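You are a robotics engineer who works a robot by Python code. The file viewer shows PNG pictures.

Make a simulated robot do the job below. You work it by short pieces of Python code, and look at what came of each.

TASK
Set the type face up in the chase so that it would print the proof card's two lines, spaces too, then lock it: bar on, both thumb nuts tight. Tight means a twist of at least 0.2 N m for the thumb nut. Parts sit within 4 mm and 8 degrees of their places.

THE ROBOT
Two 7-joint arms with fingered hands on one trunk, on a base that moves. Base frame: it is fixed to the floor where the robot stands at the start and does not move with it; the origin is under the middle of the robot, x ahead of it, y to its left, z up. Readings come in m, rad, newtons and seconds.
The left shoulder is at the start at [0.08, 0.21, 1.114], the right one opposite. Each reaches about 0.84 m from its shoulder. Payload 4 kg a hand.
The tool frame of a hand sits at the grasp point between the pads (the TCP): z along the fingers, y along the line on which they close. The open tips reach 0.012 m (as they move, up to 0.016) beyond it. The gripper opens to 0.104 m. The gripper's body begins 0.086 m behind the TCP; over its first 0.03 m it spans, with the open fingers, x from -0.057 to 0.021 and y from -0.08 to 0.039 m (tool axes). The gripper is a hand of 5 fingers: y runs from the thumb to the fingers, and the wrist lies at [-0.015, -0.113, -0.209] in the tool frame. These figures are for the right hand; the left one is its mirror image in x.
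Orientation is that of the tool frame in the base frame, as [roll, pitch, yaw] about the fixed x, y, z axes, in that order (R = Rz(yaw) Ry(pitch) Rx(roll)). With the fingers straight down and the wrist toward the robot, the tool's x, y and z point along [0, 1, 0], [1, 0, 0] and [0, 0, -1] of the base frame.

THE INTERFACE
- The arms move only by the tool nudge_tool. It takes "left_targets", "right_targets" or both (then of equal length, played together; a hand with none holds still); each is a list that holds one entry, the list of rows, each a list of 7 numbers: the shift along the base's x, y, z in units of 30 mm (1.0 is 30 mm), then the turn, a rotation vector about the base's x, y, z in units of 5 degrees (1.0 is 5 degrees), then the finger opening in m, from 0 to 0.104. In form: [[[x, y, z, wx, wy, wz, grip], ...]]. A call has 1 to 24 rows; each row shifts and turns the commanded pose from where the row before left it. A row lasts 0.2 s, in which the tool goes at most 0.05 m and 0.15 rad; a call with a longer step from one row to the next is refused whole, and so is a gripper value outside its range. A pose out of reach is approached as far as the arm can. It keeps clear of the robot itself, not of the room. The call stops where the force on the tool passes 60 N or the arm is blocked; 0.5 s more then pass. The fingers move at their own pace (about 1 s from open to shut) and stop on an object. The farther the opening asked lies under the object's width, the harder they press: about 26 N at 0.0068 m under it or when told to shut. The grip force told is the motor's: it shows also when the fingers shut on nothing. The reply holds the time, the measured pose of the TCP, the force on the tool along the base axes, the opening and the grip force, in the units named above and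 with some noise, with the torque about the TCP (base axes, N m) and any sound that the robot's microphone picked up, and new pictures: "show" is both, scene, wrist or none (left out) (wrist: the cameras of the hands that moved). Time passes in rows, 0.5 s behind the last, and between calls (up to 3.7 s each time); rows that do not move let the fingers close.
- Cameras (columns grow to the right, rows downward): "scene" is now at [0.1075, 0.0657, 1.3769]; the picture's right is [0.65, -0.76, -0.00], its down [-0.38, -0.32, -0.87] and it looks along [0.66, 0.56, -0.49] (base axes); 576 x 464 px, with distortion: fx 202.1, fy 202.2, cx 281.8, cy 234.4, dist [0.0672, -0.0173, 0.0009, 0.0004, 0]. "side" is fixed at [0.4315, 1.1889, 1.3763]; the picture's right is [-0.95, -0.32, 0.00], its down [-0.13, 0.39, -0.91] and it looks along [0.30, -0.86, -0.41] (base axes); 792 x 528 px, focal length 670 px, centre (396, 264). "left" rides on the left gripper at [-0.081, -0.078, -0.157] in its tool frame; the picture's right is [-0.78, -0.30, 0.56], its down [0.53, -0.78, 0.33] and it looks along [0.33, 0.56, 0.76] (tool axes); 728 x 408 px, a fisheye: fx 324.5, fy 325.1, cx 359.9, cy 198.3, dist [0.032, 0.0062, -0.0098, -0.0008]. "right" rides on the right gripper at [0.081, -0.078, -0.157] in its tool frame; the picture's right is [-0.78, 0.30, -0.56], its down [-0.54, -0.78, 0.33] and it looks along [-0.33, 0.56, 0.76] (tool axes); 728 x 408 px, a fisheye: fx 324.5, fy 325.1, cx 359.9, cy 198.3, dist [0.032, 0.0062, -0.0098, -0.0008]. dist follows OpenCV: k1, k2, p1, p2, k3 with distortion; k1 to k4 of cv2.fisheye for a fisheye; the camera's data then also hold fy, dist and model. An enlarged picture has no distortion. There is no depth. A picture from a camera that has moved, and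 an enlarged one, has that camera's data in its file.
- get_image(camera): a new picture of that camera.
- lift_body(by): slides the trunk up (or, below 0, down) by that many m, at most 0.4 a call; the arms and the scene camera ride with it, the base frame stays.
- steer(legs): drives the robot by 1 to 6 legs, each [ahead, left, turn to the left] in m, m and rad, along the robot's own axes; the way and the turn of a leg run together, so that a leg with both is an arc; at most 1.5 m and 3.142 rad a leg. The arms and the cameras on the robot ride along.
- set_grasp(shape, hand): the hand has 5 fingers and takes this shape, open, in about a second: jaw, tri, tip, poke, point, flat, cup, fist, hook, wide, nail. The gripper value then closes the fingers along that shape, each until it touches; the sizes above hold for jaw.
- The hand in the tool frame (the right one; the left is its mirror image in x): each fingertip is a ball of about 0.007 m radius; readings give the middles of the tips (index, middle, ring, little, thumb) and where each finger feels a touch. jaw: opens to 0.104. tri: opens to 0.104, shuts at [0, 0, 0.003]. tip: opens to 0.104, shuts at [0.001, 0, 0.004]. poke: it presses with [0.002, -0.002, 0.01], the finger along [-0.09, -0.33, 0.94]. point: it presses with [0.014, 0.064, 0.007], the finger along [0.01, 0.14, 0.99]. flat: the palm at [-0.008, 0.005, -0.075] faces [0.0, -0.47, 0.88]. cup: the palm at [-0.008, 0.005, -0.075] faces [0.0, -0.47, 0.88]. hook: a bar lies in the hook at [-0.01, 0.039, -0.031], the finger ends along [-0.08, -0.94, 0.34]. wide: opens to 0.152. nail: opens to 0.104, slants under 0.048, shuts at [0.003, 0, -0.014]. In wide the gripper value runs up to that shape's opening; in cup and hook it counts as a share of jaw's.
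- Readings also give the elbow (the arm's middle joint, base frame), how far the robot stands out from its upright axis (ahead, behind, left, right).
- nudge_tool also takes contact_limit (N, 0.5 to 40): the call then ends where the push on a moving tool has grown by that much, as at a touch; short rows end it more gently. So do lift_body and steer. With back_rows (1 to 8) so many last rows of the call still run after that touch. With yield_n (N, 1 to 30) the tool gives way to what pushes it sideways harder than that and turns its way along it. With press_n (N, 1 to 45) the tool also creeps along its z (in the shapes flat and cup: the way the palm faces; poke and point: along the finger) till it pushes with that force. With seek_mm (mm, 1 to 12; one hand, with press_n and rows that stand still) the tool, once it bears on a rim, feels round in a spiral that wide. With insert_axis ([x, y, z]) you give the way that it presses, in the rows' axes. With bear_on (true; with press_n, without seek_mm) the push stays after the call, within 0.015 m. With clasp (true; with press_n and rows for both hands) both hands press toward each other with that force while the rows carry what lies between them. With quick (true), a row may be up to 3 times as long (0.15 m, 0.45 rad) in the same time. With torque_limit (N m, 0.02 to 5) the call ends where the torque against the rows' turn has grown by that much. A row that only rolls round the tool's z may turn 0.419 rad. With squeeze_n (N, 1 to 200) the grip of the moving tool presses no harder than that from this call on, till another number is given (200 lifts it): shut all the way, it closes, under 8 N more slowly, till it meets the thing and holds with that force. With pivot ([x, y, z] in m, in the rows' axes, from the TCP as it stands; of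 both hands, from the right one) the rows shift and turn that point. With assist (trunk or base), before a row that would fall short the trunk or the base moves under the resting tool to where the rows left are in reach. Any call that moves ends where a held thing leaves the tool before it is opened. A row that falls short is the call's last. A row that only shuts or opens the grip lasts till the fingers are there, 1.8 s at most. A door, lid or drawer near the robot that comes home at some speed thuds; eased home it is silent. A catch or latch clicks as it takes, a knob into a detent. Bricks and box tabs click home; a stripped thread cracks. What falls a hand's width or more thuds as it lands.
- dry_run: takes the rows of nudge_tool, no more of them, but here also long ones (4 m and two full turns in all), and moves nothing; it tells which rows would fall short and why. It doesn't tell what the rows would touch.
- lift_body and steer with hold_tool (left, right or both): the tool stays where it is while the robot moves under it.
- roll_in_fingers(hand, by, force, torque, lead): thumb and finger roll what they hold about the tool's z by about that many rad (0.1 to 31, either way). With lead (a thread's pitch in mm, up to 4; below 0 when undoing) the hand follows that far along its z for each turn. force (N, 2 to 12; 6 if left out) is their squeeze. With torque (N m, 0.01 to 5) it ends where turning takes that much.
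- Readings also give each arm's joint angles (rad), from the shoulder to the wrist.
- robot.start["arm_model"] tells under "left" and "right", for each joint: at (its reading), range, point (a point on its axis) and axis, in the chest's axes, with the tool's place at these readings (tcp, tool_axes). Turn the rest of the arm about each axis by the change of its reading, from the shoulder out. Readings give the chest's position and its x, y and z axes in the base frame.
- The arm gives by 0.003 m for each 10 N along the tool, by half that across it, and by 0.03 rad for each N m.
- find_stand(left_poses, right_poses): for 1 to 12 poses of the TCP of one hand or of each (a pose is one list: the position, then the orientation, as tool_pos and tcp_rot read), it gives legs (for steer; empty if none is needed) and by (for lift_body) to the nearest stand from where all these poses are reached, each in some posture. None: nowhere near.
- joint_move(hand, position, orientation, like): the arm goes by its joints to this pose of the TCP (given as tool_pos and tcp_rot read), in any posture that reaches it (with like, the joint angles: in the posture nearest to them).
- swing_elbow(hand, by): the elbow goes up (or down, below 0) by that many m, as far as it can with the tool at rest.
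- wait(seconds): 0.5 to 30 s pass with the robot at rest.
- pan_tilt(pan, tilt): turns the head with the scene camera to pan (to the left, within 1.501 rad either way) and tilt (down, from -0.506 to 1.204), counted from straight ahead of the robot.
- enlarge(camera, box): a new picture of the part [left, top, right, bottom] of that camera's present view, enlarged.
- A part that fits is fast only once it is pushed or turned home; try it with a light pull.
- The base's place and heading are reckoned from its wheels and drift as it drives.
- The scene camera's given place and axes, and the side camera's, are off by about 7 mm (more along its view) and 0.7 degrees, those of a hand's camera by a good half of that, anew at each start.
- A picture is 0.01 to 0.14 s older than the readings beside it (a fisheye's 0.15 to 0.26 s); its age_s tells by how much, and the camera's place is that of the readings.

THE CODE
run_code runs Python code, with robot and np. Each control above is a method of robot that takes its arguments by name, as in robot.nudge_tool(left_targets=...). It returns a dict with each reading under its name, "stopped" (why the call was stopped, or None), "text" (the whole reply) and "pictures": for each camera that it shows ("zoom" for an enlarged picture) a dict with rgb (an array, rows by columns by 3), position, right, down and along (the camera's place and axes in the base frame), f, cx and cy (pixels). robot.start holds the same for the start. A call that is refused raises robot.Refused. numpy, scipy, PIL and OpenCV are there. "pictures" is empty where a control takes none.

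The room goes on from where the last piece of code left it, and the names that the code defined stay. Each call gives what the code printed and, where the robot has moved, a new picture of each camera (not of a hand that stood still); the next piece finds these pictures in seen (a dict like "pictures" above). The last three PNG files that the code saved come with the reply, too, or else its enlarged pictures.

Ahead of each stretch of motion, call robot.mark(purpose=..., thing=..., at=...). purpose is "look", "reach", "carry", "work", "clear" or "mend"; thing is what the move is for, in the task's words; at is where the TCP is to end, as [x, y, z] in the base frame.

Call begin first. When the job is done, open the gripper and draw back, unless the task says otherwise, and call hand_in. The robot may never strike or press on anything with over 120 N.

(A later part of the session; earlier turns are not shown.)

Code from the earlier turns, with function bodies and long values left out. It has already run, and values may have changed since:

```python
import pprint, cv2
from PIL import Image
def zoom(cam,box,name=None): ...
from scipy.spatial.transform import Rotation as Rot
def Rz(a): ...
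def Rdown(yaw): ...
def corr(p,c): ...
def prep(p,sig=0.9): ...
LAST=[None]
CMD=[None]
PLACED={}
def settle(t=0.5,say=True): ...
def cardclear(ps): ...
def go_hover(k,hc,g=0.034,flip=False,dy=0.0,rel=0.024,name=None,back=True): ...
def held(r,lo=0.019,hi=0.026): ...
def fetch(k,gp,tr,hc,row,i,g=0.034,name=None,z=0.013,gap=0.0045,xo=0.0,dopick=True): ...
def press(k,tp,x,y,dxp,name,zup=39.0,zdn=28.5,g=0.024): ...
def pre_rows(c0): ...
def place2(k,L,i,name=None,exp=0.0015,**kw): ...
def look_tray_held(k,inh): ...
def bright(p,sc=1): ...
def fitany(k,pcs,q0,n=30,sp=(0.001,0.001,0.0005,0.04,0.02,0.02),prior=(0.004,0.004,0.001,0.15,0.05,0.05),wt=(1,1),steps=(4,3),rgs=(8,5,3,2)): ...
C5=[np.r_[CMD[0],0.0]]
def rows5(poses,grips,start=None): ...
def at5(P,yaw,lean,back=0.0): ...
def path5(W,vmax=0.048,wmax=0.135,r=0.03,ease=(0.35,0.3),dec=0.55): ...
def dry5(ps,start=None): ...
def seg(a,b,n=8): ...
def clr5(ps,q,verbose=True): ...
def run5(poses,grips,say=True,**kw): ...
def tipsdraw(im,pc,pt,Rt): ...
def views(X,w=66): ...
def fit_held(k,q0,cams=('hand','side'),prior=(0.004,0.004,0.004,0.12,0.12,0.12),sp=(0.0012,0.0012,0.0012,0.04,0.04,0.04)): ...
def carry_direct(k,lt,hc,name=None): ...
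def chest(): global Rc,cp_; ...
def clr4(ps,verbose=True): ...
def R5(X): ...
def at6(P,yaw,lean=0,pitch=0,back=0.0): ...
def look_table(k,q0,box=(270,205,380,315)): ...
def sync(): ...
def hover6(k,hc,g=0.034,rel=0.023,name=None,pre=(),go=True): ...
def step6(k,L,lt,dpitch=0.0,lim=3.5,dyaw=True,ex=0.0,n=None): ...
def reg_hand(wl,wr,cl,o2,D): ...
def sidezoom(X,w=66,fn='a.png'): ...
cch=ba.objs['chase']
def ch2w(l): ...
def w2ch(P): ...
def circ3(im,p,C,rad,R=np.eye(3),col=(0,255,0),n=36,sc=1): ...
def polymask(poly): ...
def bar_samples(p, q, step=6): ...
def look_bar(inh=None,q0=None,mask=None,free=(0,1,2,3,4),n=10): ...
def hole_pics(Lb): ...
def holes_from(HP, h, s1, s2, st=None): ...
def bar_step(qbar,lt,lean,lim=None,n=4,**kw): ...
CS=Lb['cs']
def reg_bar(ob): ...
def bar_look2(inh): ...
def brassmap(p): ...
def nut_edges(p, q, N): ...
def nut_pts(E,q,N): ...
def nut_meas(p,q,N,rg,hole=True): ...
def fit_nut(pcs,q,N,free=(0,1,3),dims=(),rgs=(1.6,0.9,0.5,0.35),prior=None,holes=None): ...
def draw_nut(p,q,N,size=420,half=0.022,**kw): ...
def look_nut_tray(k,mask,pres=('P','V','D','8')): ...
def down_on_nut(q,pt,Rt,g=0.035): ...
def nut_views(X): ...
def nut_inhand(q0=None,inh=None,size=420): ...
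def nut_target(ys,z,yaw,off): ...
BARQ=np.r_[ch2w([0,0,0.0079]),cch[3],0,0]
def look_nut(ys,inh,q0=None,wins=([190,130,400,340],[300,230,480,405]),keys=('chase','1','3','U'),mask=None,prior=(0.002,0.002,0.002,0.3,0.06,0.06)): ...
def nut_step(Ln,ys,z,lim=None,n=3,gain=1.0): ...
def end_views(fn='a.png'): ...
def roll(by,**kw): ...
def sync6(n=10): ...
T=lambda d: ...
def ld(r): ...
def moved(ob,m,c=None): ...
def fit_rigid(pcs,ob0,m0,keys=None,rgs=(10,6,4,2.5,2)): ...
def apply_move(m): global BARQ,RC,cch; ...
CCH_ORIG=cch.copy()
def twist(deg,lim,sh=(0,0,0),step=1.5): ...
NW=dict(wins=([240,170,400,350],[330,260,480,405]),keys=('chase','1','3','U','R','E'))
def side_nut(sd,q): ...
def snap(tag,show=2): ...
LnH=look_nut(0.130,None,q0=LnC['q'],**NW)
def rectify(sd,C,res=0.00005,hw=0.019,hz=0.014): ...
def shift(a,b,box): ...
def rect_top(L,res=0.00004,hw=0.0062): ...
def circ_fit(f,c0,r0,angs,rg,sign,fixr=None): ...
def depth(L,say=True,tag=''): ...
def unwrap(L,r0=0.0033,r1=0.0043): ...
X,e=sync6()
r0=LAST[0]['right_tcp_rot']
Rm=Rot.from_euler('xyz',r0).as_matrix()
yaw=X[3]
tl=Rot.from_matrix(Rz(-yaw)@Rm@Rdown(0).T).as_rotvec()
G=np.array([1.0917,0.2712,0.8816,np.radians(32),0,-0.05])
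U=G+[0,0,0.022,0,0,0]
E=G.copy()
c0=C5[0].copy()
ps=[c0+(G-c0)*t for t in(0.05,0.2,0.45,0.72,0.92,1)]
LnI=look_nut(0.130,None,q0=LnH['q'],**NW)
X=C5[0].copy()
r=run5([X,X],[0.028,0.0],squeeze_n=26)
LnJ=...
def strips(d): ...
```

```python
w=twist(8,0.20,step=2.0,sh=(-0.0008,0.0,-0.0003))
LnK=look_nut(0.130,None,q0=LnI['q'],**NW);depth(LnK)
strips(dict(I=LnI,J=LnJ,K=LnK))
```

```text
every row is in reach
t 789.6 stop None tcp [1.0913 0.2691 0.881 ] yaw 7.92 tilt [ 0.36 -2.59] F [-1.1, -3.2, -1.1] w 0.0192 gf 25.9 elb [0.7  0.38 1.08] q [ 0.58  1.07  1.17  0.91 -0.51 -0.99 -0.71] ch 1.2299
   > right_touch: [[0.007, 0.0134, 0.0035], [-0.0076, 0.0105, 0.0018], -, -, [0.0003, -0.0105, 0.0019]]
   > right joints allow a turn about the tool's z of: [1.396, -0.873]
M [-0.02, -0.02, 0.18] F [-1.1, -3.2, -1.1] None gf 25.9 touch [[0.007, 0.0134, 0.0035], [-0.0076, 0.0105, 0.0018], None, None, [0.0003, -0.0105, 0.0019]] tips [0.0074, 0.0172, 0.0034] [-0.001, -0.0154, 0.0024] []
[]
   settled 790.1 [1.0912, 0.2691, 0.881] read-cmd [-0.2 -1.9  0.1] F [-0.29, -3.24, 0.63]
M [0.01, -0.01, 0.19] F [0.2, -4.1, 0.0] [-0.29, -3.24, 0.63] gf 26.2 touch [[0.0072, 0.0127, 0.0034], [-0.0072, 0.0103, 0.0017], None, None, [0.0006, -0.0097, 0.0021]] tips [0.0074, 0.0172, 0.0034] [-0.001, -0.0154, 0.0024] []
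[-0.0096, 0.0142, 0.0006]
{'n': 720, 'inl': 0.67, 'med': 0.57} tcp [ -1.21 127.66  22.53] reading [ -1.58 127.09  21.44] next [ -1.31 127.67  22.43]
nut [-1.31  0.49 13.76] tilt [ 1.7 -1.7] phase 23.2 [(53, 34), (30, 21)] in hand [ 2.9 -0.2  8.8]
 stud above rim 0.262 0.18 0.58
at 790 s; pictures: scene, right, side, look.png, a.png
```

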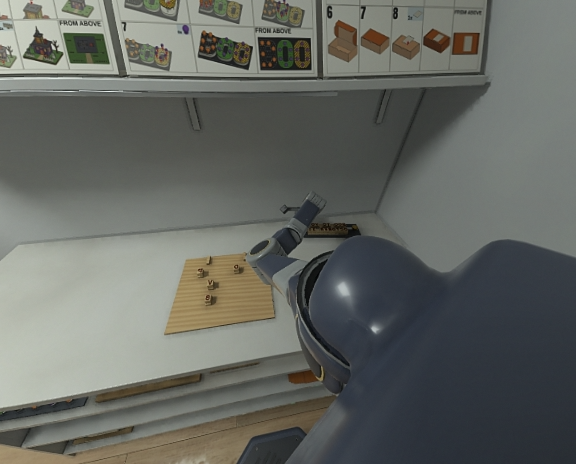

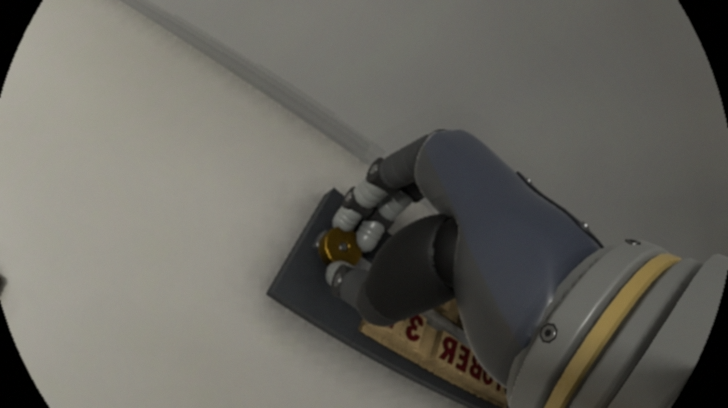

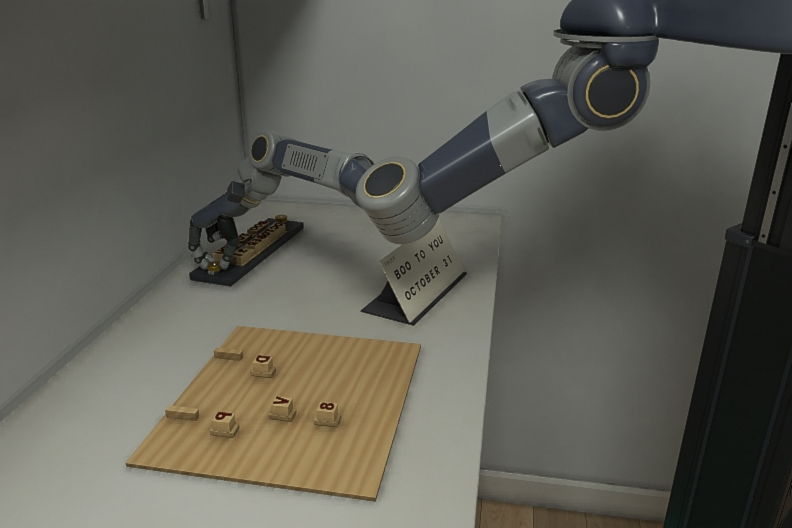

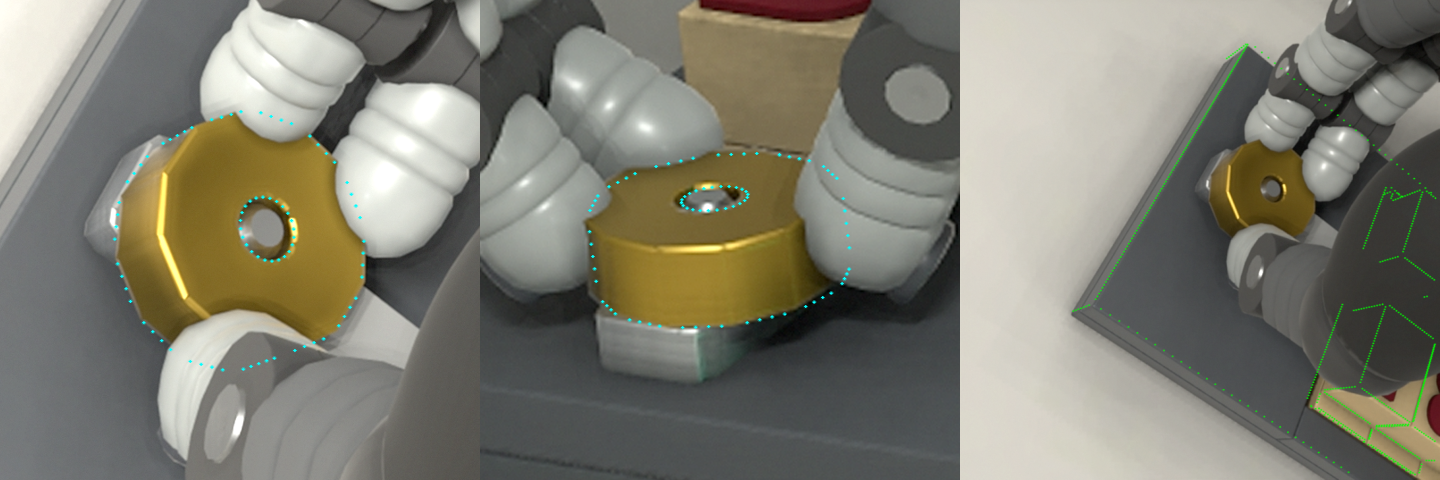

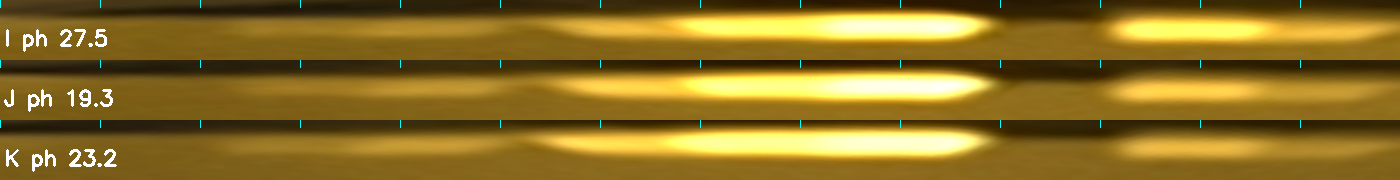

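```python
w=twist(6,0.13,step=2.0,sh=(0,0.0003,-0.0003))
LnL=look_nut(0.130,None,q0=LnI['q'],**NW);depth(LnL)
strips(dict(I=LnI,K=LnK,L=LnL))
```

```text
every row is in reach
t 791.1 stop None tcp [1.0896 0.269  0.8807] yaw 2.16 tilt [-0.35 -3.03] F [-3.1, -4.5, 1.4] w 0.019 gf 25.9 elb [0.7  0.39 1.08] q [ 0.55  1.06  1.16  0.93 -0.58 -0.94 -0.57] ch 1.2298
   > right_touch: [[0.0069, 0.0128, 0.0028], [-0.0062, 0.009, 0.0009], -, -, [0.0003, -0.01, 0.0027]]
   > right joints allow a turn about the tool's z of: [1.396, -1.047]
M [-0.02, 0.01, 0.18] F [-3.1, -4.5, 1.4] None gf 25.9 touch [[0.0069, 0.0128, 0.0028], [-0.0062, 0.009, 0.0009], None, None, [0.0003, -0.01, 0.0027]] tips [0.0074, 0.0172, 0.0034] [-0.001, -0.0154, 0.0024] []
[]
   settled 791.6 [1.0897, 0.2685, 0.8808] read-cmd [-1.7 -2.8  0.2] F [-2.5, -3.98, 0.41]
M [0.0, 0.0, 0.16] F [-2.2, -4.6, -0.6] [-2.5, -3.98, 0.41] gf 26.1 touch [[0.007, 0.0123, 0.0031], [-0.0056, 0.0095, 0.0019], None, None, [0.0013, -0.0102, 0.0018]] tips [0.0087, 0.0171, 0.0042] [-0.001, -0.0154, 0.0024] []
[-0.0086, 0.0134, 0.0022]
{'n': 628, 'inl': 0.72, 'med': 0.5} tcp [  0.19 123.76  20.67] reading [ -3.1  126.54  21.24] next [ -0.76 126.63  24.2 ]
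nut [-0.56 -1.53 12.88] tilt [ 1.8 -1.3] phase 28.6 [(59, 34), (29, 19)] in hand [ 4.8 -1.1  7.7]
 stud above rim 0.215 0.18 0.57
at 792 s; pictures: scene, right, side, look.png, a.png
```

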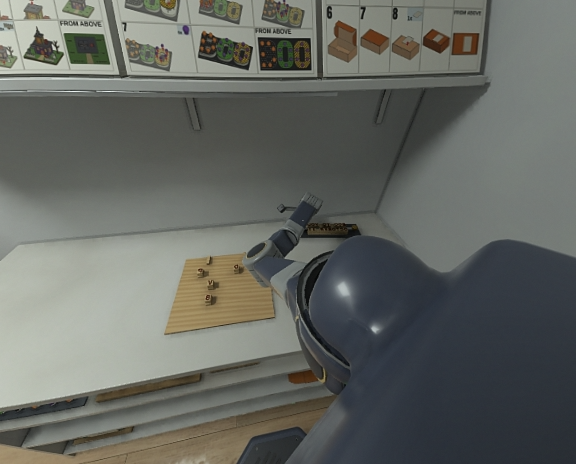

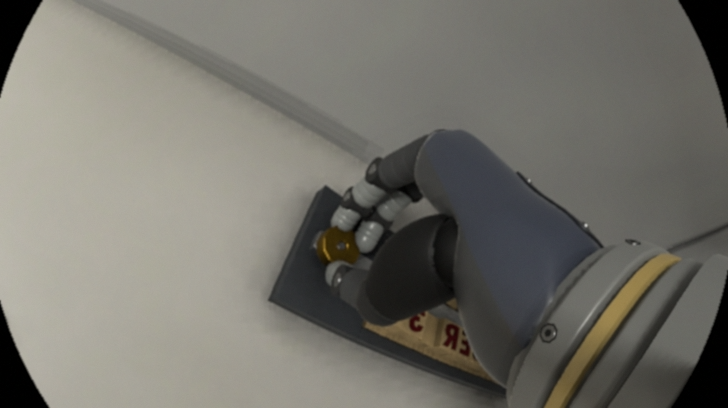

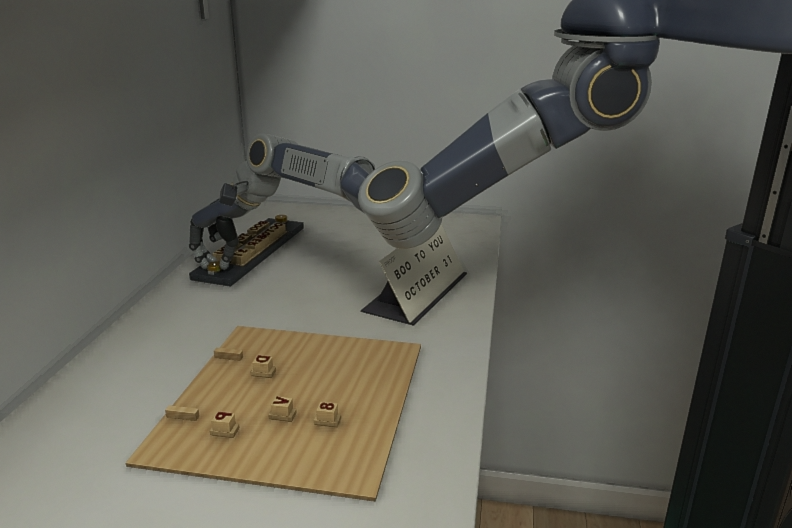

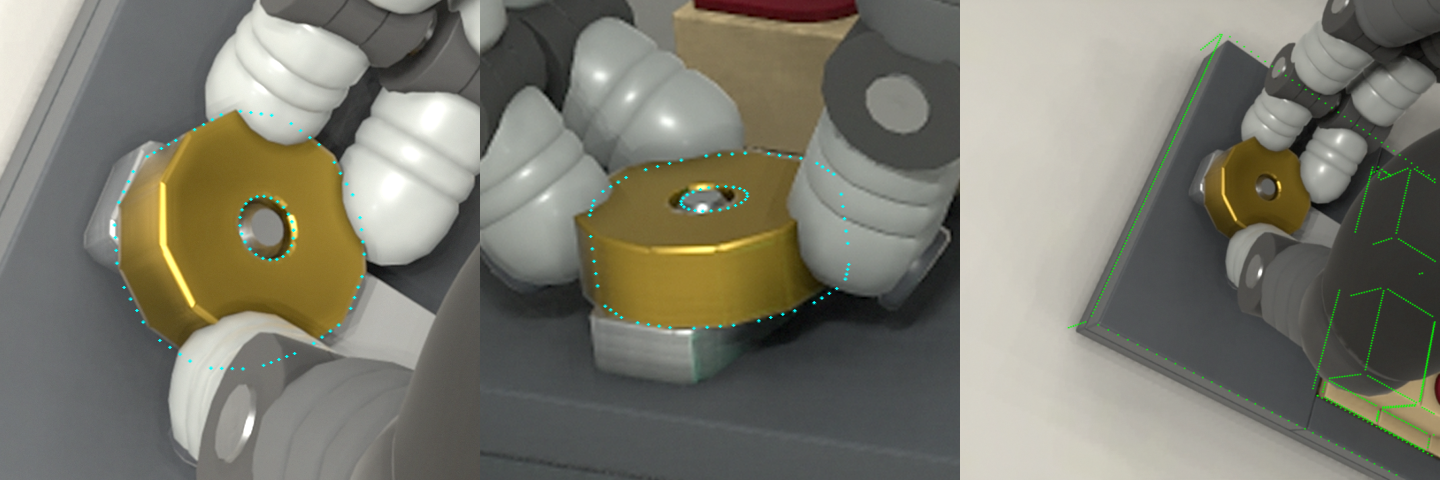

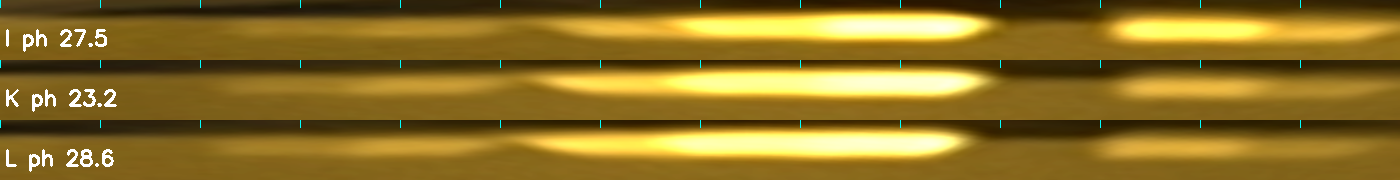

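```python
w=twist(6,0.14,step=1.5,sh=(0.0,0.0045,0.0))
LnM=look_nut(0.130,None,q0=LnI['q'],**NW);depth(LnM)
strips(dict(I=LnI,K=LnK,L=LnL,M=LnM))
```

```text
every row is in reach
t 792.7 stop None tcp [1.0896 0.269  0.8809] yaw -4.08 tilt [-0.78 -2.85] F [-3.9, -8.5, -0.3] w 0.0185 gf 25.5 elb [0.69 0.4  1.08] q [ 0.51  1.07  1.19  0.94 -0.7  -0.9  -0.42] ch 1.2278
   > right_touch: [[0.0072, 0.0123, 0.0031], [-0.0045, 0.0096, 0.0022], -, -, [-0.0005, -0.0107, 0.0021]]
   > right joints allow a turn about the tool's z of: [1.222, -1.047]
M [0.0, 0.03, 0.26] F [-3.9, -8.5, -0.3] None gf 25.5 touch [[0.0072, 0.0123, 0.0031], [-0.0045, 0.0096, 0.0022], None, None, [-0.0005, -0.0107, 0.0021]] tips [0.0094, 0.0164, 0.0031] [-0.001, -0.0154, 0.0024] []
[]
   settled 793.2 [1.0896, 0.269, 0.8809] read-cmd [-1.8 -6.8  0.3] F [-2.88, -8.63, -0.21]
M [-0.06, 0.03, 0.24] F [-2.6, -9.1, -0.1] [-2.88, -8.63, -0.21] gf 26.0 touch [[0.0069, 0.012, 0.003], [-0.0051, 0.01, 0.0023], None, None, [-0.0002, -0.0106, 0.0024]] tips [0.0094, 0.0164, 0.0031] [-0.001, -0.0154, 0.0024] []
[-0.0086, 0.0134, 0.0022]
{'n': 533, 'inl': 0.7, 'med': 0.38} tcp [ -0.51 126.72  23.28] reading [ -3.19 127.04  21.34] next [ -0.51 126.72  23.27]
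nut [-0.22  0.29 13.67] tilt [ 0.5 -1.3] phase 24.0 [(55, 37), (26, 20)] in hand [ 3.7 -0.6  9.6]
 stud above rim 0.306 0.24 0.25
at 793 s; pictures: scene, right, side, look.png, a.png
```

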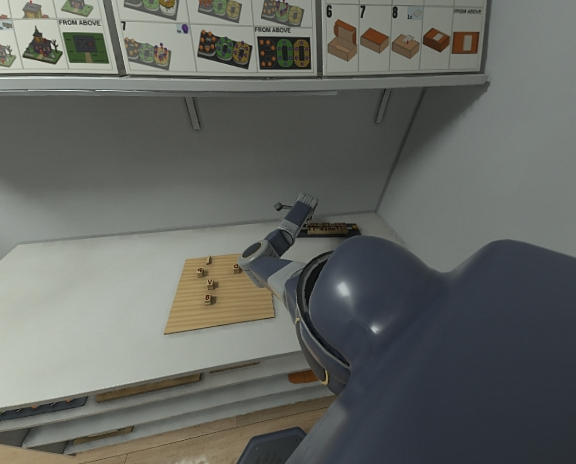

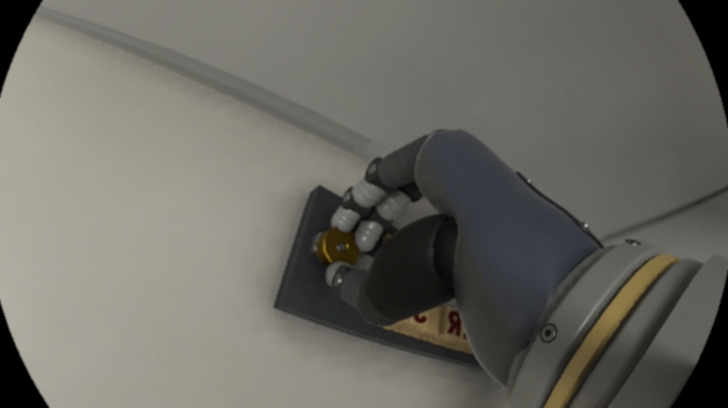

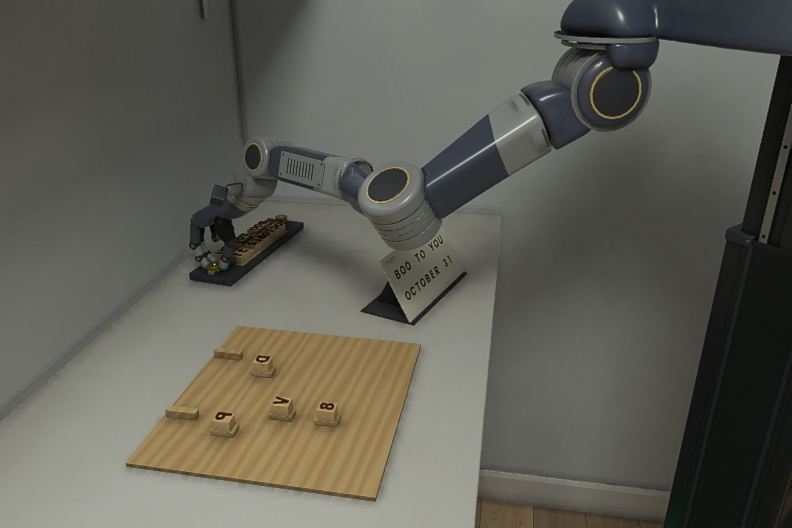

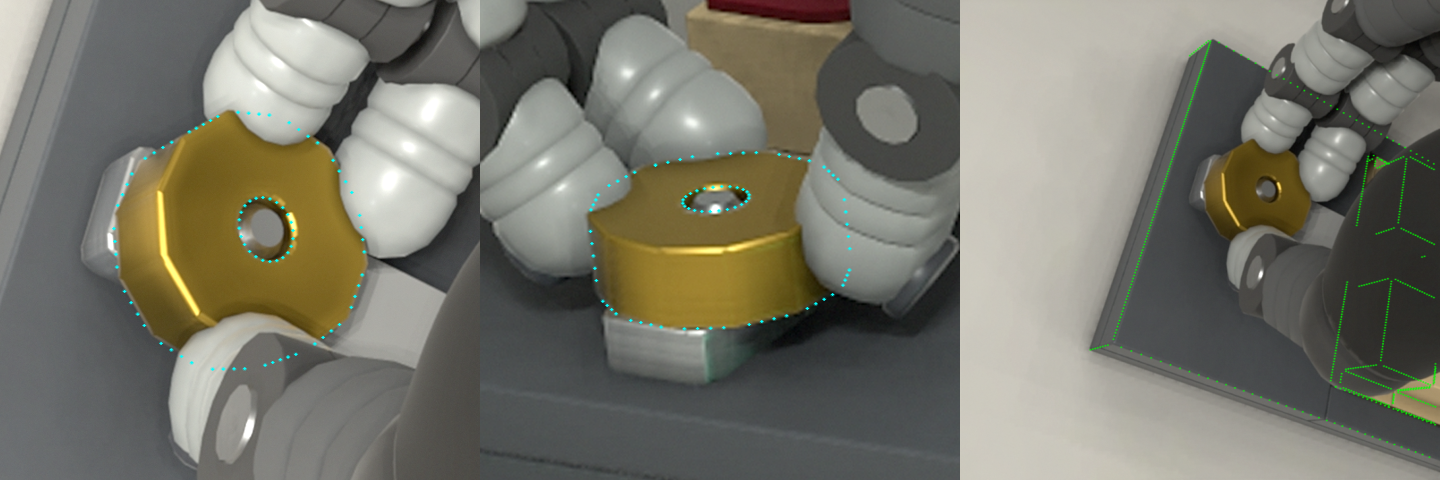

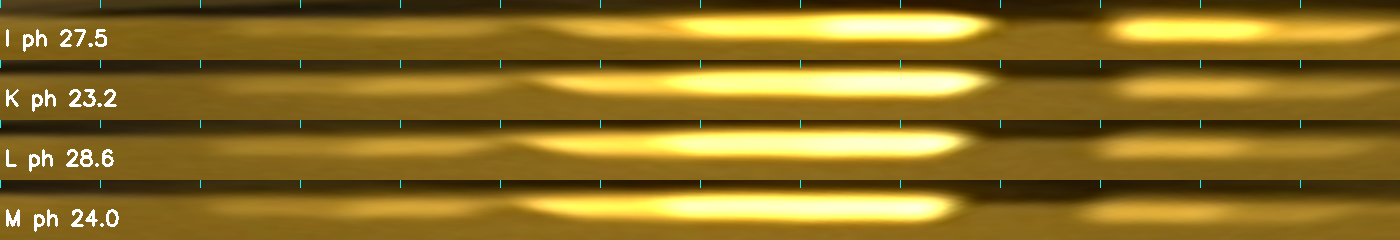

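```python
w=twist(6,0.09,step=1.5,sh=(-0.0008,0.0018,0.0))
LnO=look_nut(0.130,None,q0=LnI['q'],**NW);depth(LnO)
strips(dict(H=LnH,L=LnL,M=LnM,O=LnO))
```

```text
every row is in reach
t 794.5 stop None tcp [1.0891 0.27   0.8805] yaw -10.28 tilt [-0.91 -3.07] F [-2.5, -10.3, 0.3] w 0.0184 gf 26.0 elb [0.69 0.4  1.08] q [ 0.48  1.07  1.19  0.94 -0.79 -0.87 -0.25] ch 1.228
   > right_touch: [[0.007, 0.0131, 0.0029], [-0.0061, 0.0095, 0.0024], -, -, [-0.0006, -0.0102, 0.0019]]
   > right joints allow a turn about the tool's z of: [1.047, -1.222]
M [-0.05, 0.02, 0.19] F [-2.5, -10.3, 0.3] None gf 26.0 touch [[0.007, 0.0131, 0.0029], [-0.0061, 0.0095, 0.0024], None, None, [-0.0006, -0.0102, 0.0019]] tips [0.0094, 0.0164, 0.0031] [-0.001, -0.0154, 0.0024] []
[]
   settled 795.0 [1.0891, 0.27, 0.8805] read-cmd [-1.5 -7.6 -0.1] F [-2.48, -11.19, 0.47]
M [-0.05, 0.01, 0.22] F [-2.5, -10.7, -0.6] [-2.48, -11.19, 0.47] gf 25.9 touch [[0.0065, 0.013, 0.0026], [-0.0057, 0.0088, 0.0036], None, None, [-0.0001, -0.01, 0.0021]] tips [0.0094, 0.0164, 0.0031] [-0.001, -0.0154, 0.0024] []
[-0.0091, 0.0135, 0.0025]
{'n': 342, 'inl': 0.77, 'med': 0.25} tcp [ -1.16 127.2   23.29] reading [ -3.65 128.06  20.94] next [ -1.21 128.1   23.49]
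nut [-0.53  0.15 13.63] tilt [ 3.1 -0.5] phase 11.8 [(56, 36), (26, 19)] in hand [ 3.  -0.5  9.6]
 stud above rim 0.311 0.22 0.27
at 795 s; pictures: scene, right, side, look.png, a.png
```

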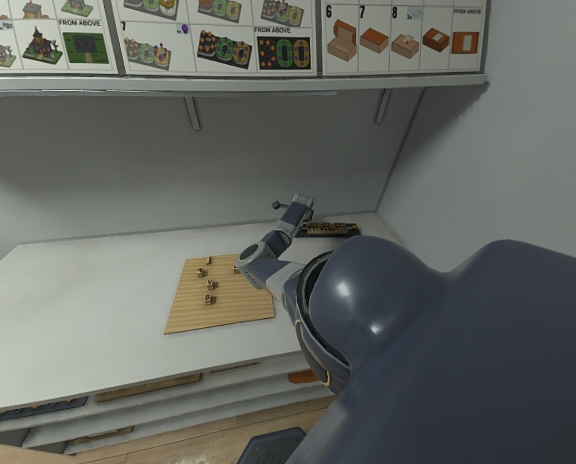

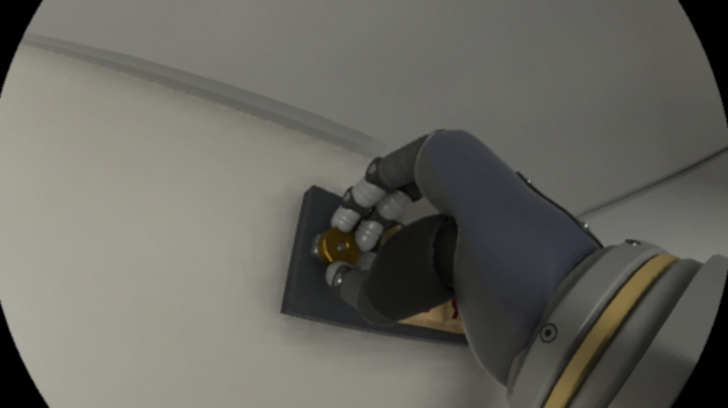

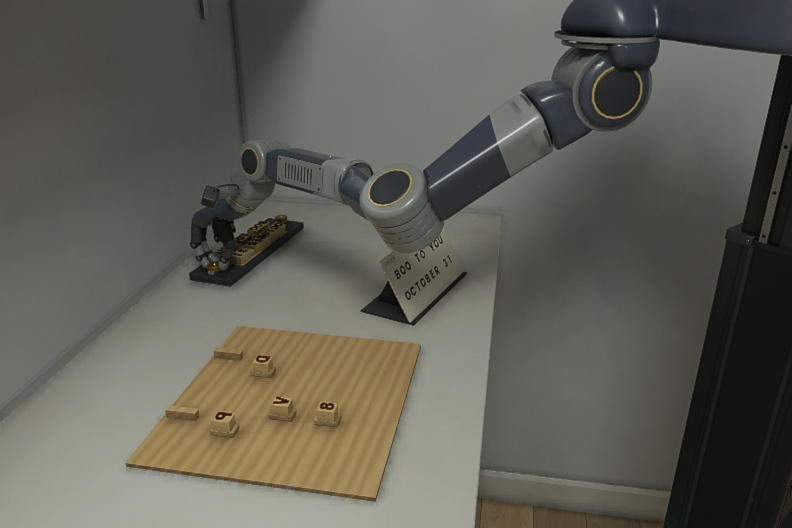

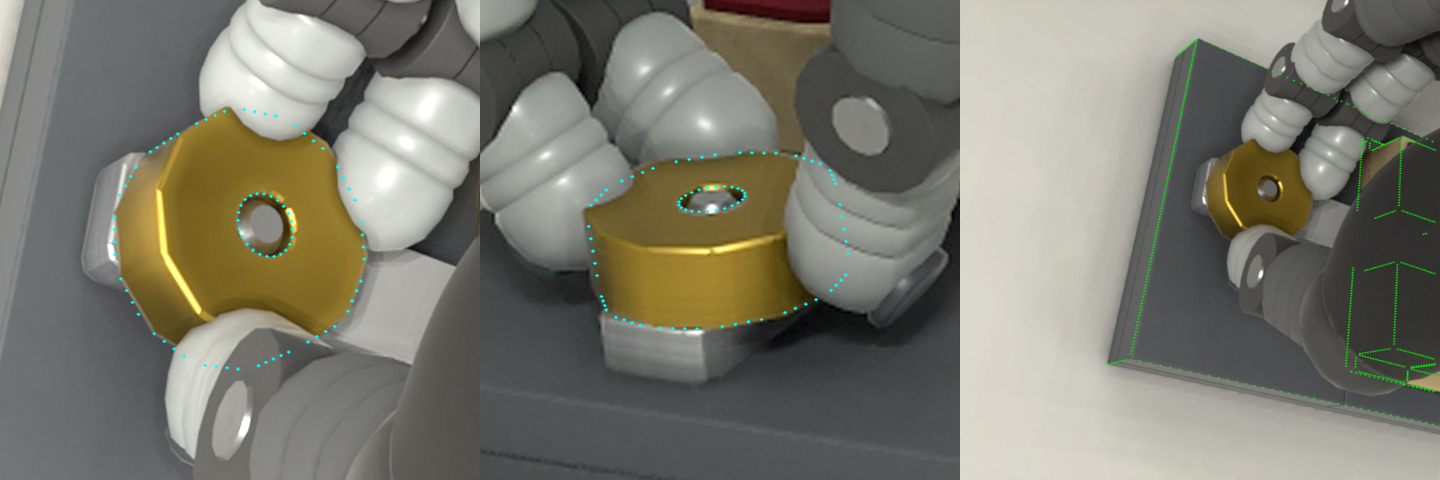

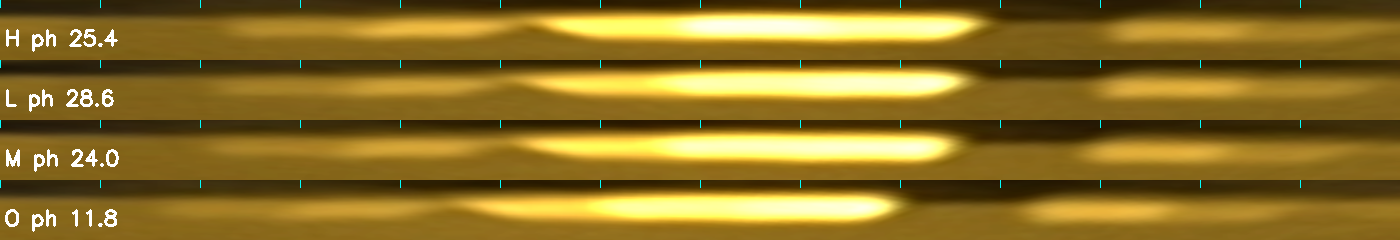

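```python
c0=C5[0].copy();chest();clr5(np.array([c0+[0,0,0,-np.radians(a),0,0] for a in(5,10,15,20,25,30)]),LAST[0]['right_joint angles'])
w=twist(14,0.11,step=2.0,sh=(-0.0012,0.0,0.0))
LnP=look_nut(0.130,None,q0=LnI['q']-[0,0,0,0.35,0,0],**NW);depth(LnP)
strips(dict(H=LnH,M=LnM,O=LnO,P=LnP))
```

```text
card 0.100 cam 0.158 knuckles 0.048 arm 0.086 elbow end [0.69 0.41 1.08] q [ 0.46  1.1   1.09  0.76 -1.34 -0.95  0.69] cam at [1.077 0.395 1.034]
every row is in reach
t 796.7 stop None tcp [1.0882 0.2699 0.8815] yaw -24.08 tilt [-1.82 -2.67] F [-2.0, -11.2, 0.0] w 0.0175 gf 25.8 elb [0.68 0.41 1.08] q [ 0.44  1.06  1.15  0.91 -1.05 -0.86  0.18] ch 1.2279
   > right_touch: [[0.0074, 0.0149, 0.0039], [-0.0059, 0.0107, 0.0037], -, -, [0.0008, -0.0083, 0.0017]]
   > right joints allow a turn about the tool's z of: [0.873, -1.571]
M [-0.04, 0.0, 0.27] F [-2.0, -11.2, 0.0] None gf 25.8 touch [[0.0074, 0.0149, 0.0039], [-0.0059, 0.0107, 0.0037], None, None, [0.0008, -0.0083, 0.0017]] tips [0.0075, 0.0182, 0.0044] [-0.0009, -0.0127, 0.0013] []
[]
   settled 797.2 [1.0883, 0.2699, 0.8814] read-cmd [-1.1 -7.7  0.8] F [-2.24, -10.87, -0.06]
M [0.0, 0.01, 0.23] F [-2.3, -9.4, 0.2] [-2.24, -10.87, -0.06] gf 26.1 touch [[0.0058, 0.0147, 0.003], [-0.0068, 0.0102, 0.004], None, None, [0.0012, -0.009, 0.0024]] tips [0.0075, 0.0182, 0.0044] [-0.0009, -0.0127, 0.0013] []
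[-0.0093, 0.0121, 0.0019]
{'n': 164, 'inl': 0.95, 'med': 0.09} tcp [ -3.24 128.91  23.46] reading [ -4.46 127.98  21.84] next [ -3.24 128.91  23.48]
nut [-0.11  0.9  13.29] tilt [ 1.1 -4.5] phase 6.3 [(54, 34), (22, 18)] in hand [ 3.2  1.4 10.2]
 stud above rim 0.365 0.19 0.34
at 797 s; pictures: scene, right, side, look.png, a.png
```

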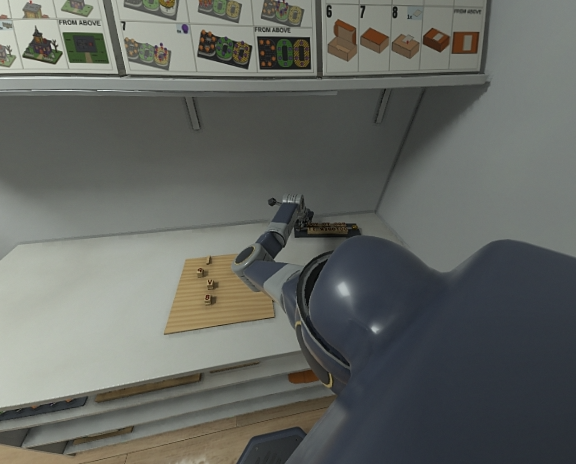

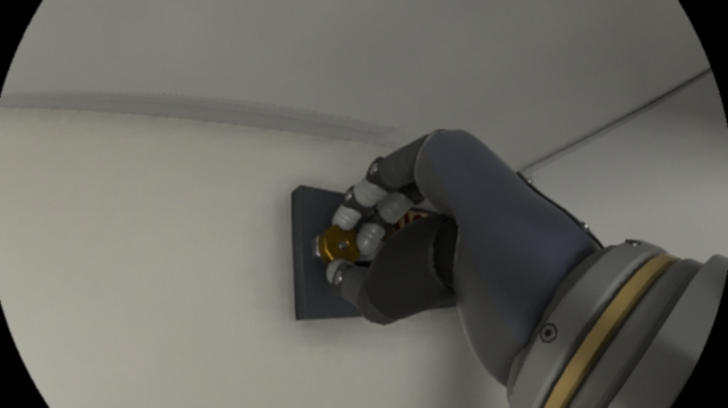

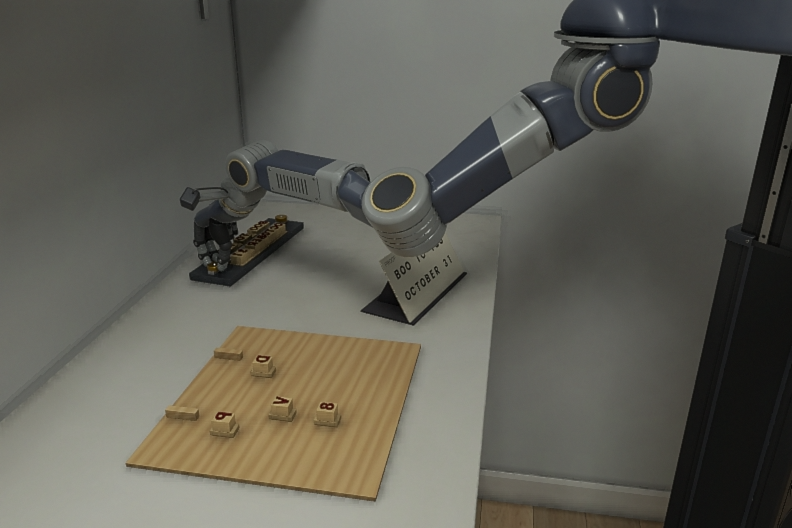

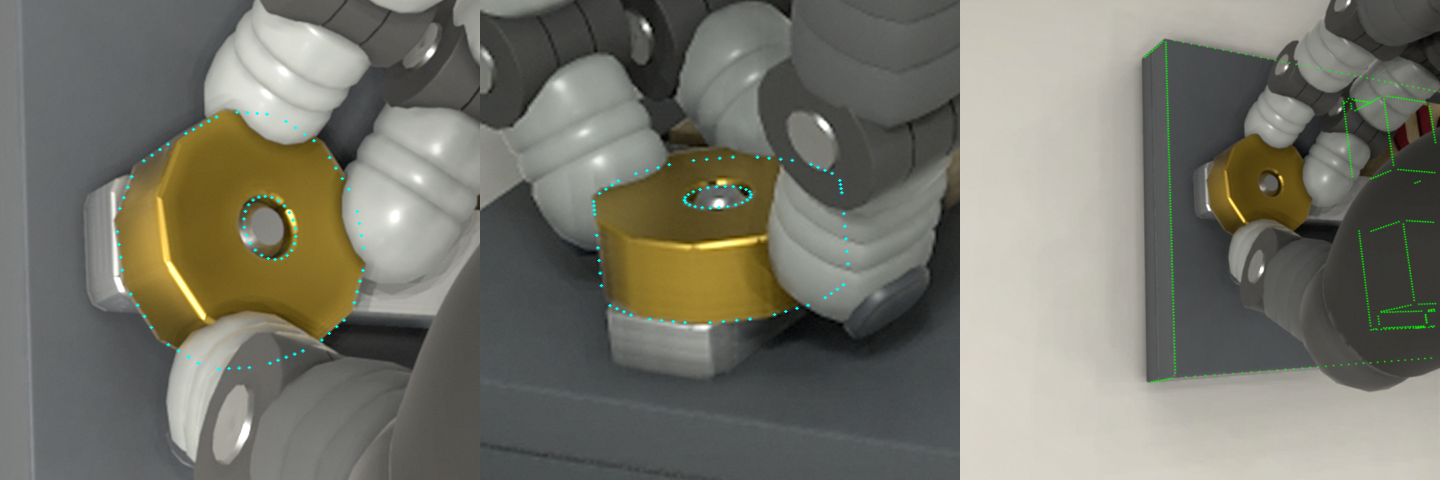

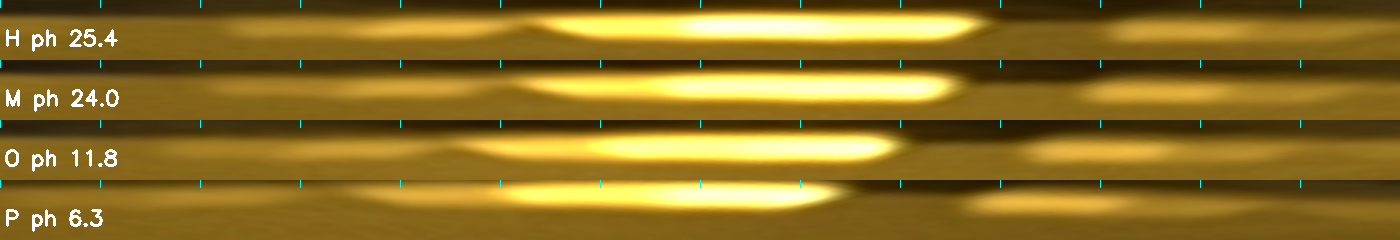

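```python
c0=C5[0].copy();print(c0)
c1=c0.copy();c1[:2]=[1.0910,0.2717];c1[3]+=np.radians(7)
rel=[c0+(c1-c0)*t for t in(0.3,0.7,1.0)]
up=c1+[0,0,0.04,0,0,0];END=np.array([1.03,0.34,1.01,np.radians(-5),0,0])
pb=path5([c1,up,END],r=0.03,vmax=0.04,wmax=0.1,ease=(0.15,0.25));print(len(pb),np.round(pb,3));print(dry5(rel+list(pb)))
chest();clr5(np.array(rel+list(pb)),LAST[0]['right_joint angles']);print(cardclear(pb[:,:4]))
```

```text
[ 1.0894  0.2776  0.8806 -0.4189  0.     -0.05  ]
9 [[ 1.091  0.272  0.886 -0.297  0.    -0.05 ]
 [ 1.091  0.272  0.894 -0.297  0.    -0.05 ]
 [ 1.09   0.273  0.907 -0.293  0.    -0.049]
 [ 1.085  0.278  0.926 -0.276  0.    -0.045]
 [ 1.071  0.295  0.951 -0.227  0.    -0.033]
 [ 1.055  0.313  0.974 -0.172  0.    -0.02 ]
 [ 1.041  0.327  0.993 -0.126  0.    -0.009]
 [ 1.034  0.336  1.004 -0.101  0.    -0.003]
 [ 1.03   0.34   1.01  -0.087  0.     0.   ]]
every row is in reach
card 0.099 cam 0.158 knuckles 0.048 arm 0.086 elbow end [0.66 0.46 1.12] q [ 0.22  1.22  1.12  1.31 -0.89 -1.27 -0.32] cam at [0.959 0.427 1.167]
Traceback (most recent call last):
  File "code246", line 6, in <module>
    chest();clr5(np.array(rel+list(pb)),LAST[0]['right_joint angles']);print(cardclear(pb[:,:4]))
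                                                                             ~~~~~~~~~^^^^^^^^^^
  File "code69", line 4, in cardclear
    return min((np.linalg.norm((X[:3]+HS[:,:3]@Rdown(X[3]).T)[:,None]-CP[None],axis=2).min(1)-HS[:,3]).min() for X in fine)
  File "code69", line 4, in <genexpr>
    return min((np.linalg.norm((X[:3]+HS[:,:3]@Rdown(X[3]).T)[:,None]-CP[None],axis=2).min(1)-HS[:,3]).min() for X in fine)
                                      ~~^^^^^^
KeyError: (slice(None, None, None), slice(None, 3, None))
at 797 s; pictures: scene, side
```

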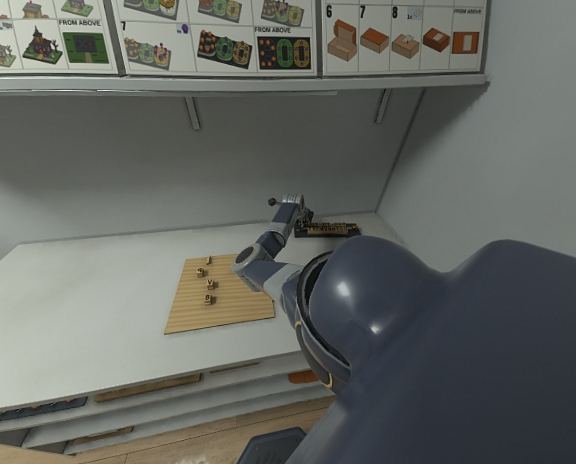

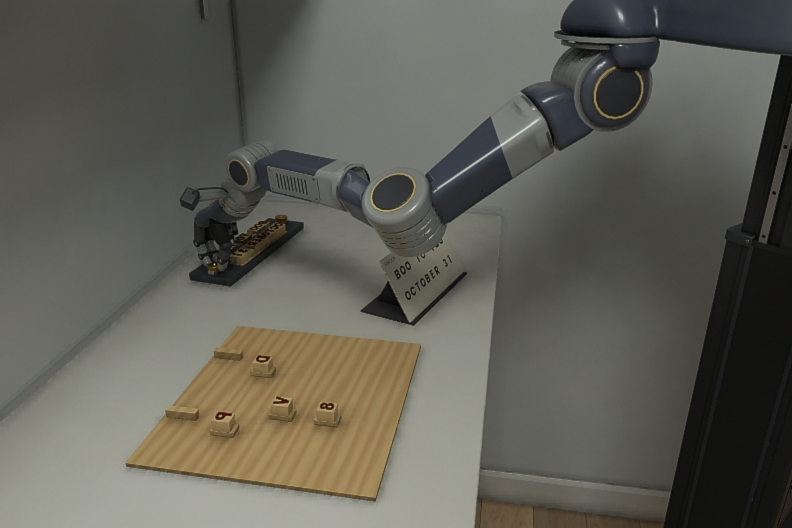

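```python
robot.mark(purpose='clear',thing='thumb nut',at=[float(v) for v in END[:3]])
r=run5(rel+[c1],[0.0,0.0,0.0,0.036]);ld(r)
if r['right_gripper_width']>0.03 and not r['stopped']:
    r=run5(pb,[0.038,0.042,0.06,0.08,0.104,0.104,0.104,0.104,0.104]);ld(r)
settle()
ob0=dict(PLACED,chase=cch,bar=BARQ);sz=zoom('side',[180,200,315,290]);pa=corr(prep(sz),CS)
mf=fit_rigid([pa],ob0,[0,0,0],rgs=(6,4,2.5,2));print(mf,moved(ob0,mf[0])['chase']-CCH_ORIG)
Image.fromarray(cv2.resize(bright(sz),None,fx=1.8,fy=1.8,interpolation=cv2.INTER_CUBIC)).save('b.png')
end_views()
```

```text
t 799.3 stop None tcp [1.0915 0.2707 0.881 ] yaw -17.23 tilt [-1.04 -2.77] F [-0.2, -0.3, -0.7] w 0.0372 gf 0.0 elb [0.69 0.41 1.08] q [ 0.46  1.07  1.16  0.93 -0.91 -0.86 -0.04] ch 1.2289
   > right joints allow a turn about the tool's z of: [1.047, -1.396]
M [-0.01, -0.01, -0.03] F [-0.2, -0.3, -0.7] None gf 0.0 touch None tips [0.0076, 0.0251, 0.004] [-0.0001, -0.0269, 0.0025] []
t 801.6 stop None tcp [1.0293 0.3399 1.0118] yaw -5.43 tilt [-0.28  0.06] F [0.2, -0.3, -0.4] w 0.1036 gf 0.1 elb [0.66 0.47 1.12] q [ 0.22  1.22  1.13  1.32 -0.9  -1.27 -0.33] ch 1.2298
   > right joints allow a turn about the tool's z of: [1.571, -1.745]
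M [0.01, 0.0, -0.02] F [0.2, -0.3, -0.4] None gf 0.1 touch None tips [0.0092, 0.0587, 0.0025] [0.0003, -0.0596, 0.002] []
   settled 802.1 [1.0294, 0.3398, 1.0118] read-cmd [-0.6 -0.2  1.8] F [-0.13, -0.55, 0.16]
(array([ 0.0002,  0.0001, -0.0027]), 772, 504) [ 0.0013  0.0018  0.     -0.001 ]
at 802 s; pictures: scene, right, side, b.png, a.png
```

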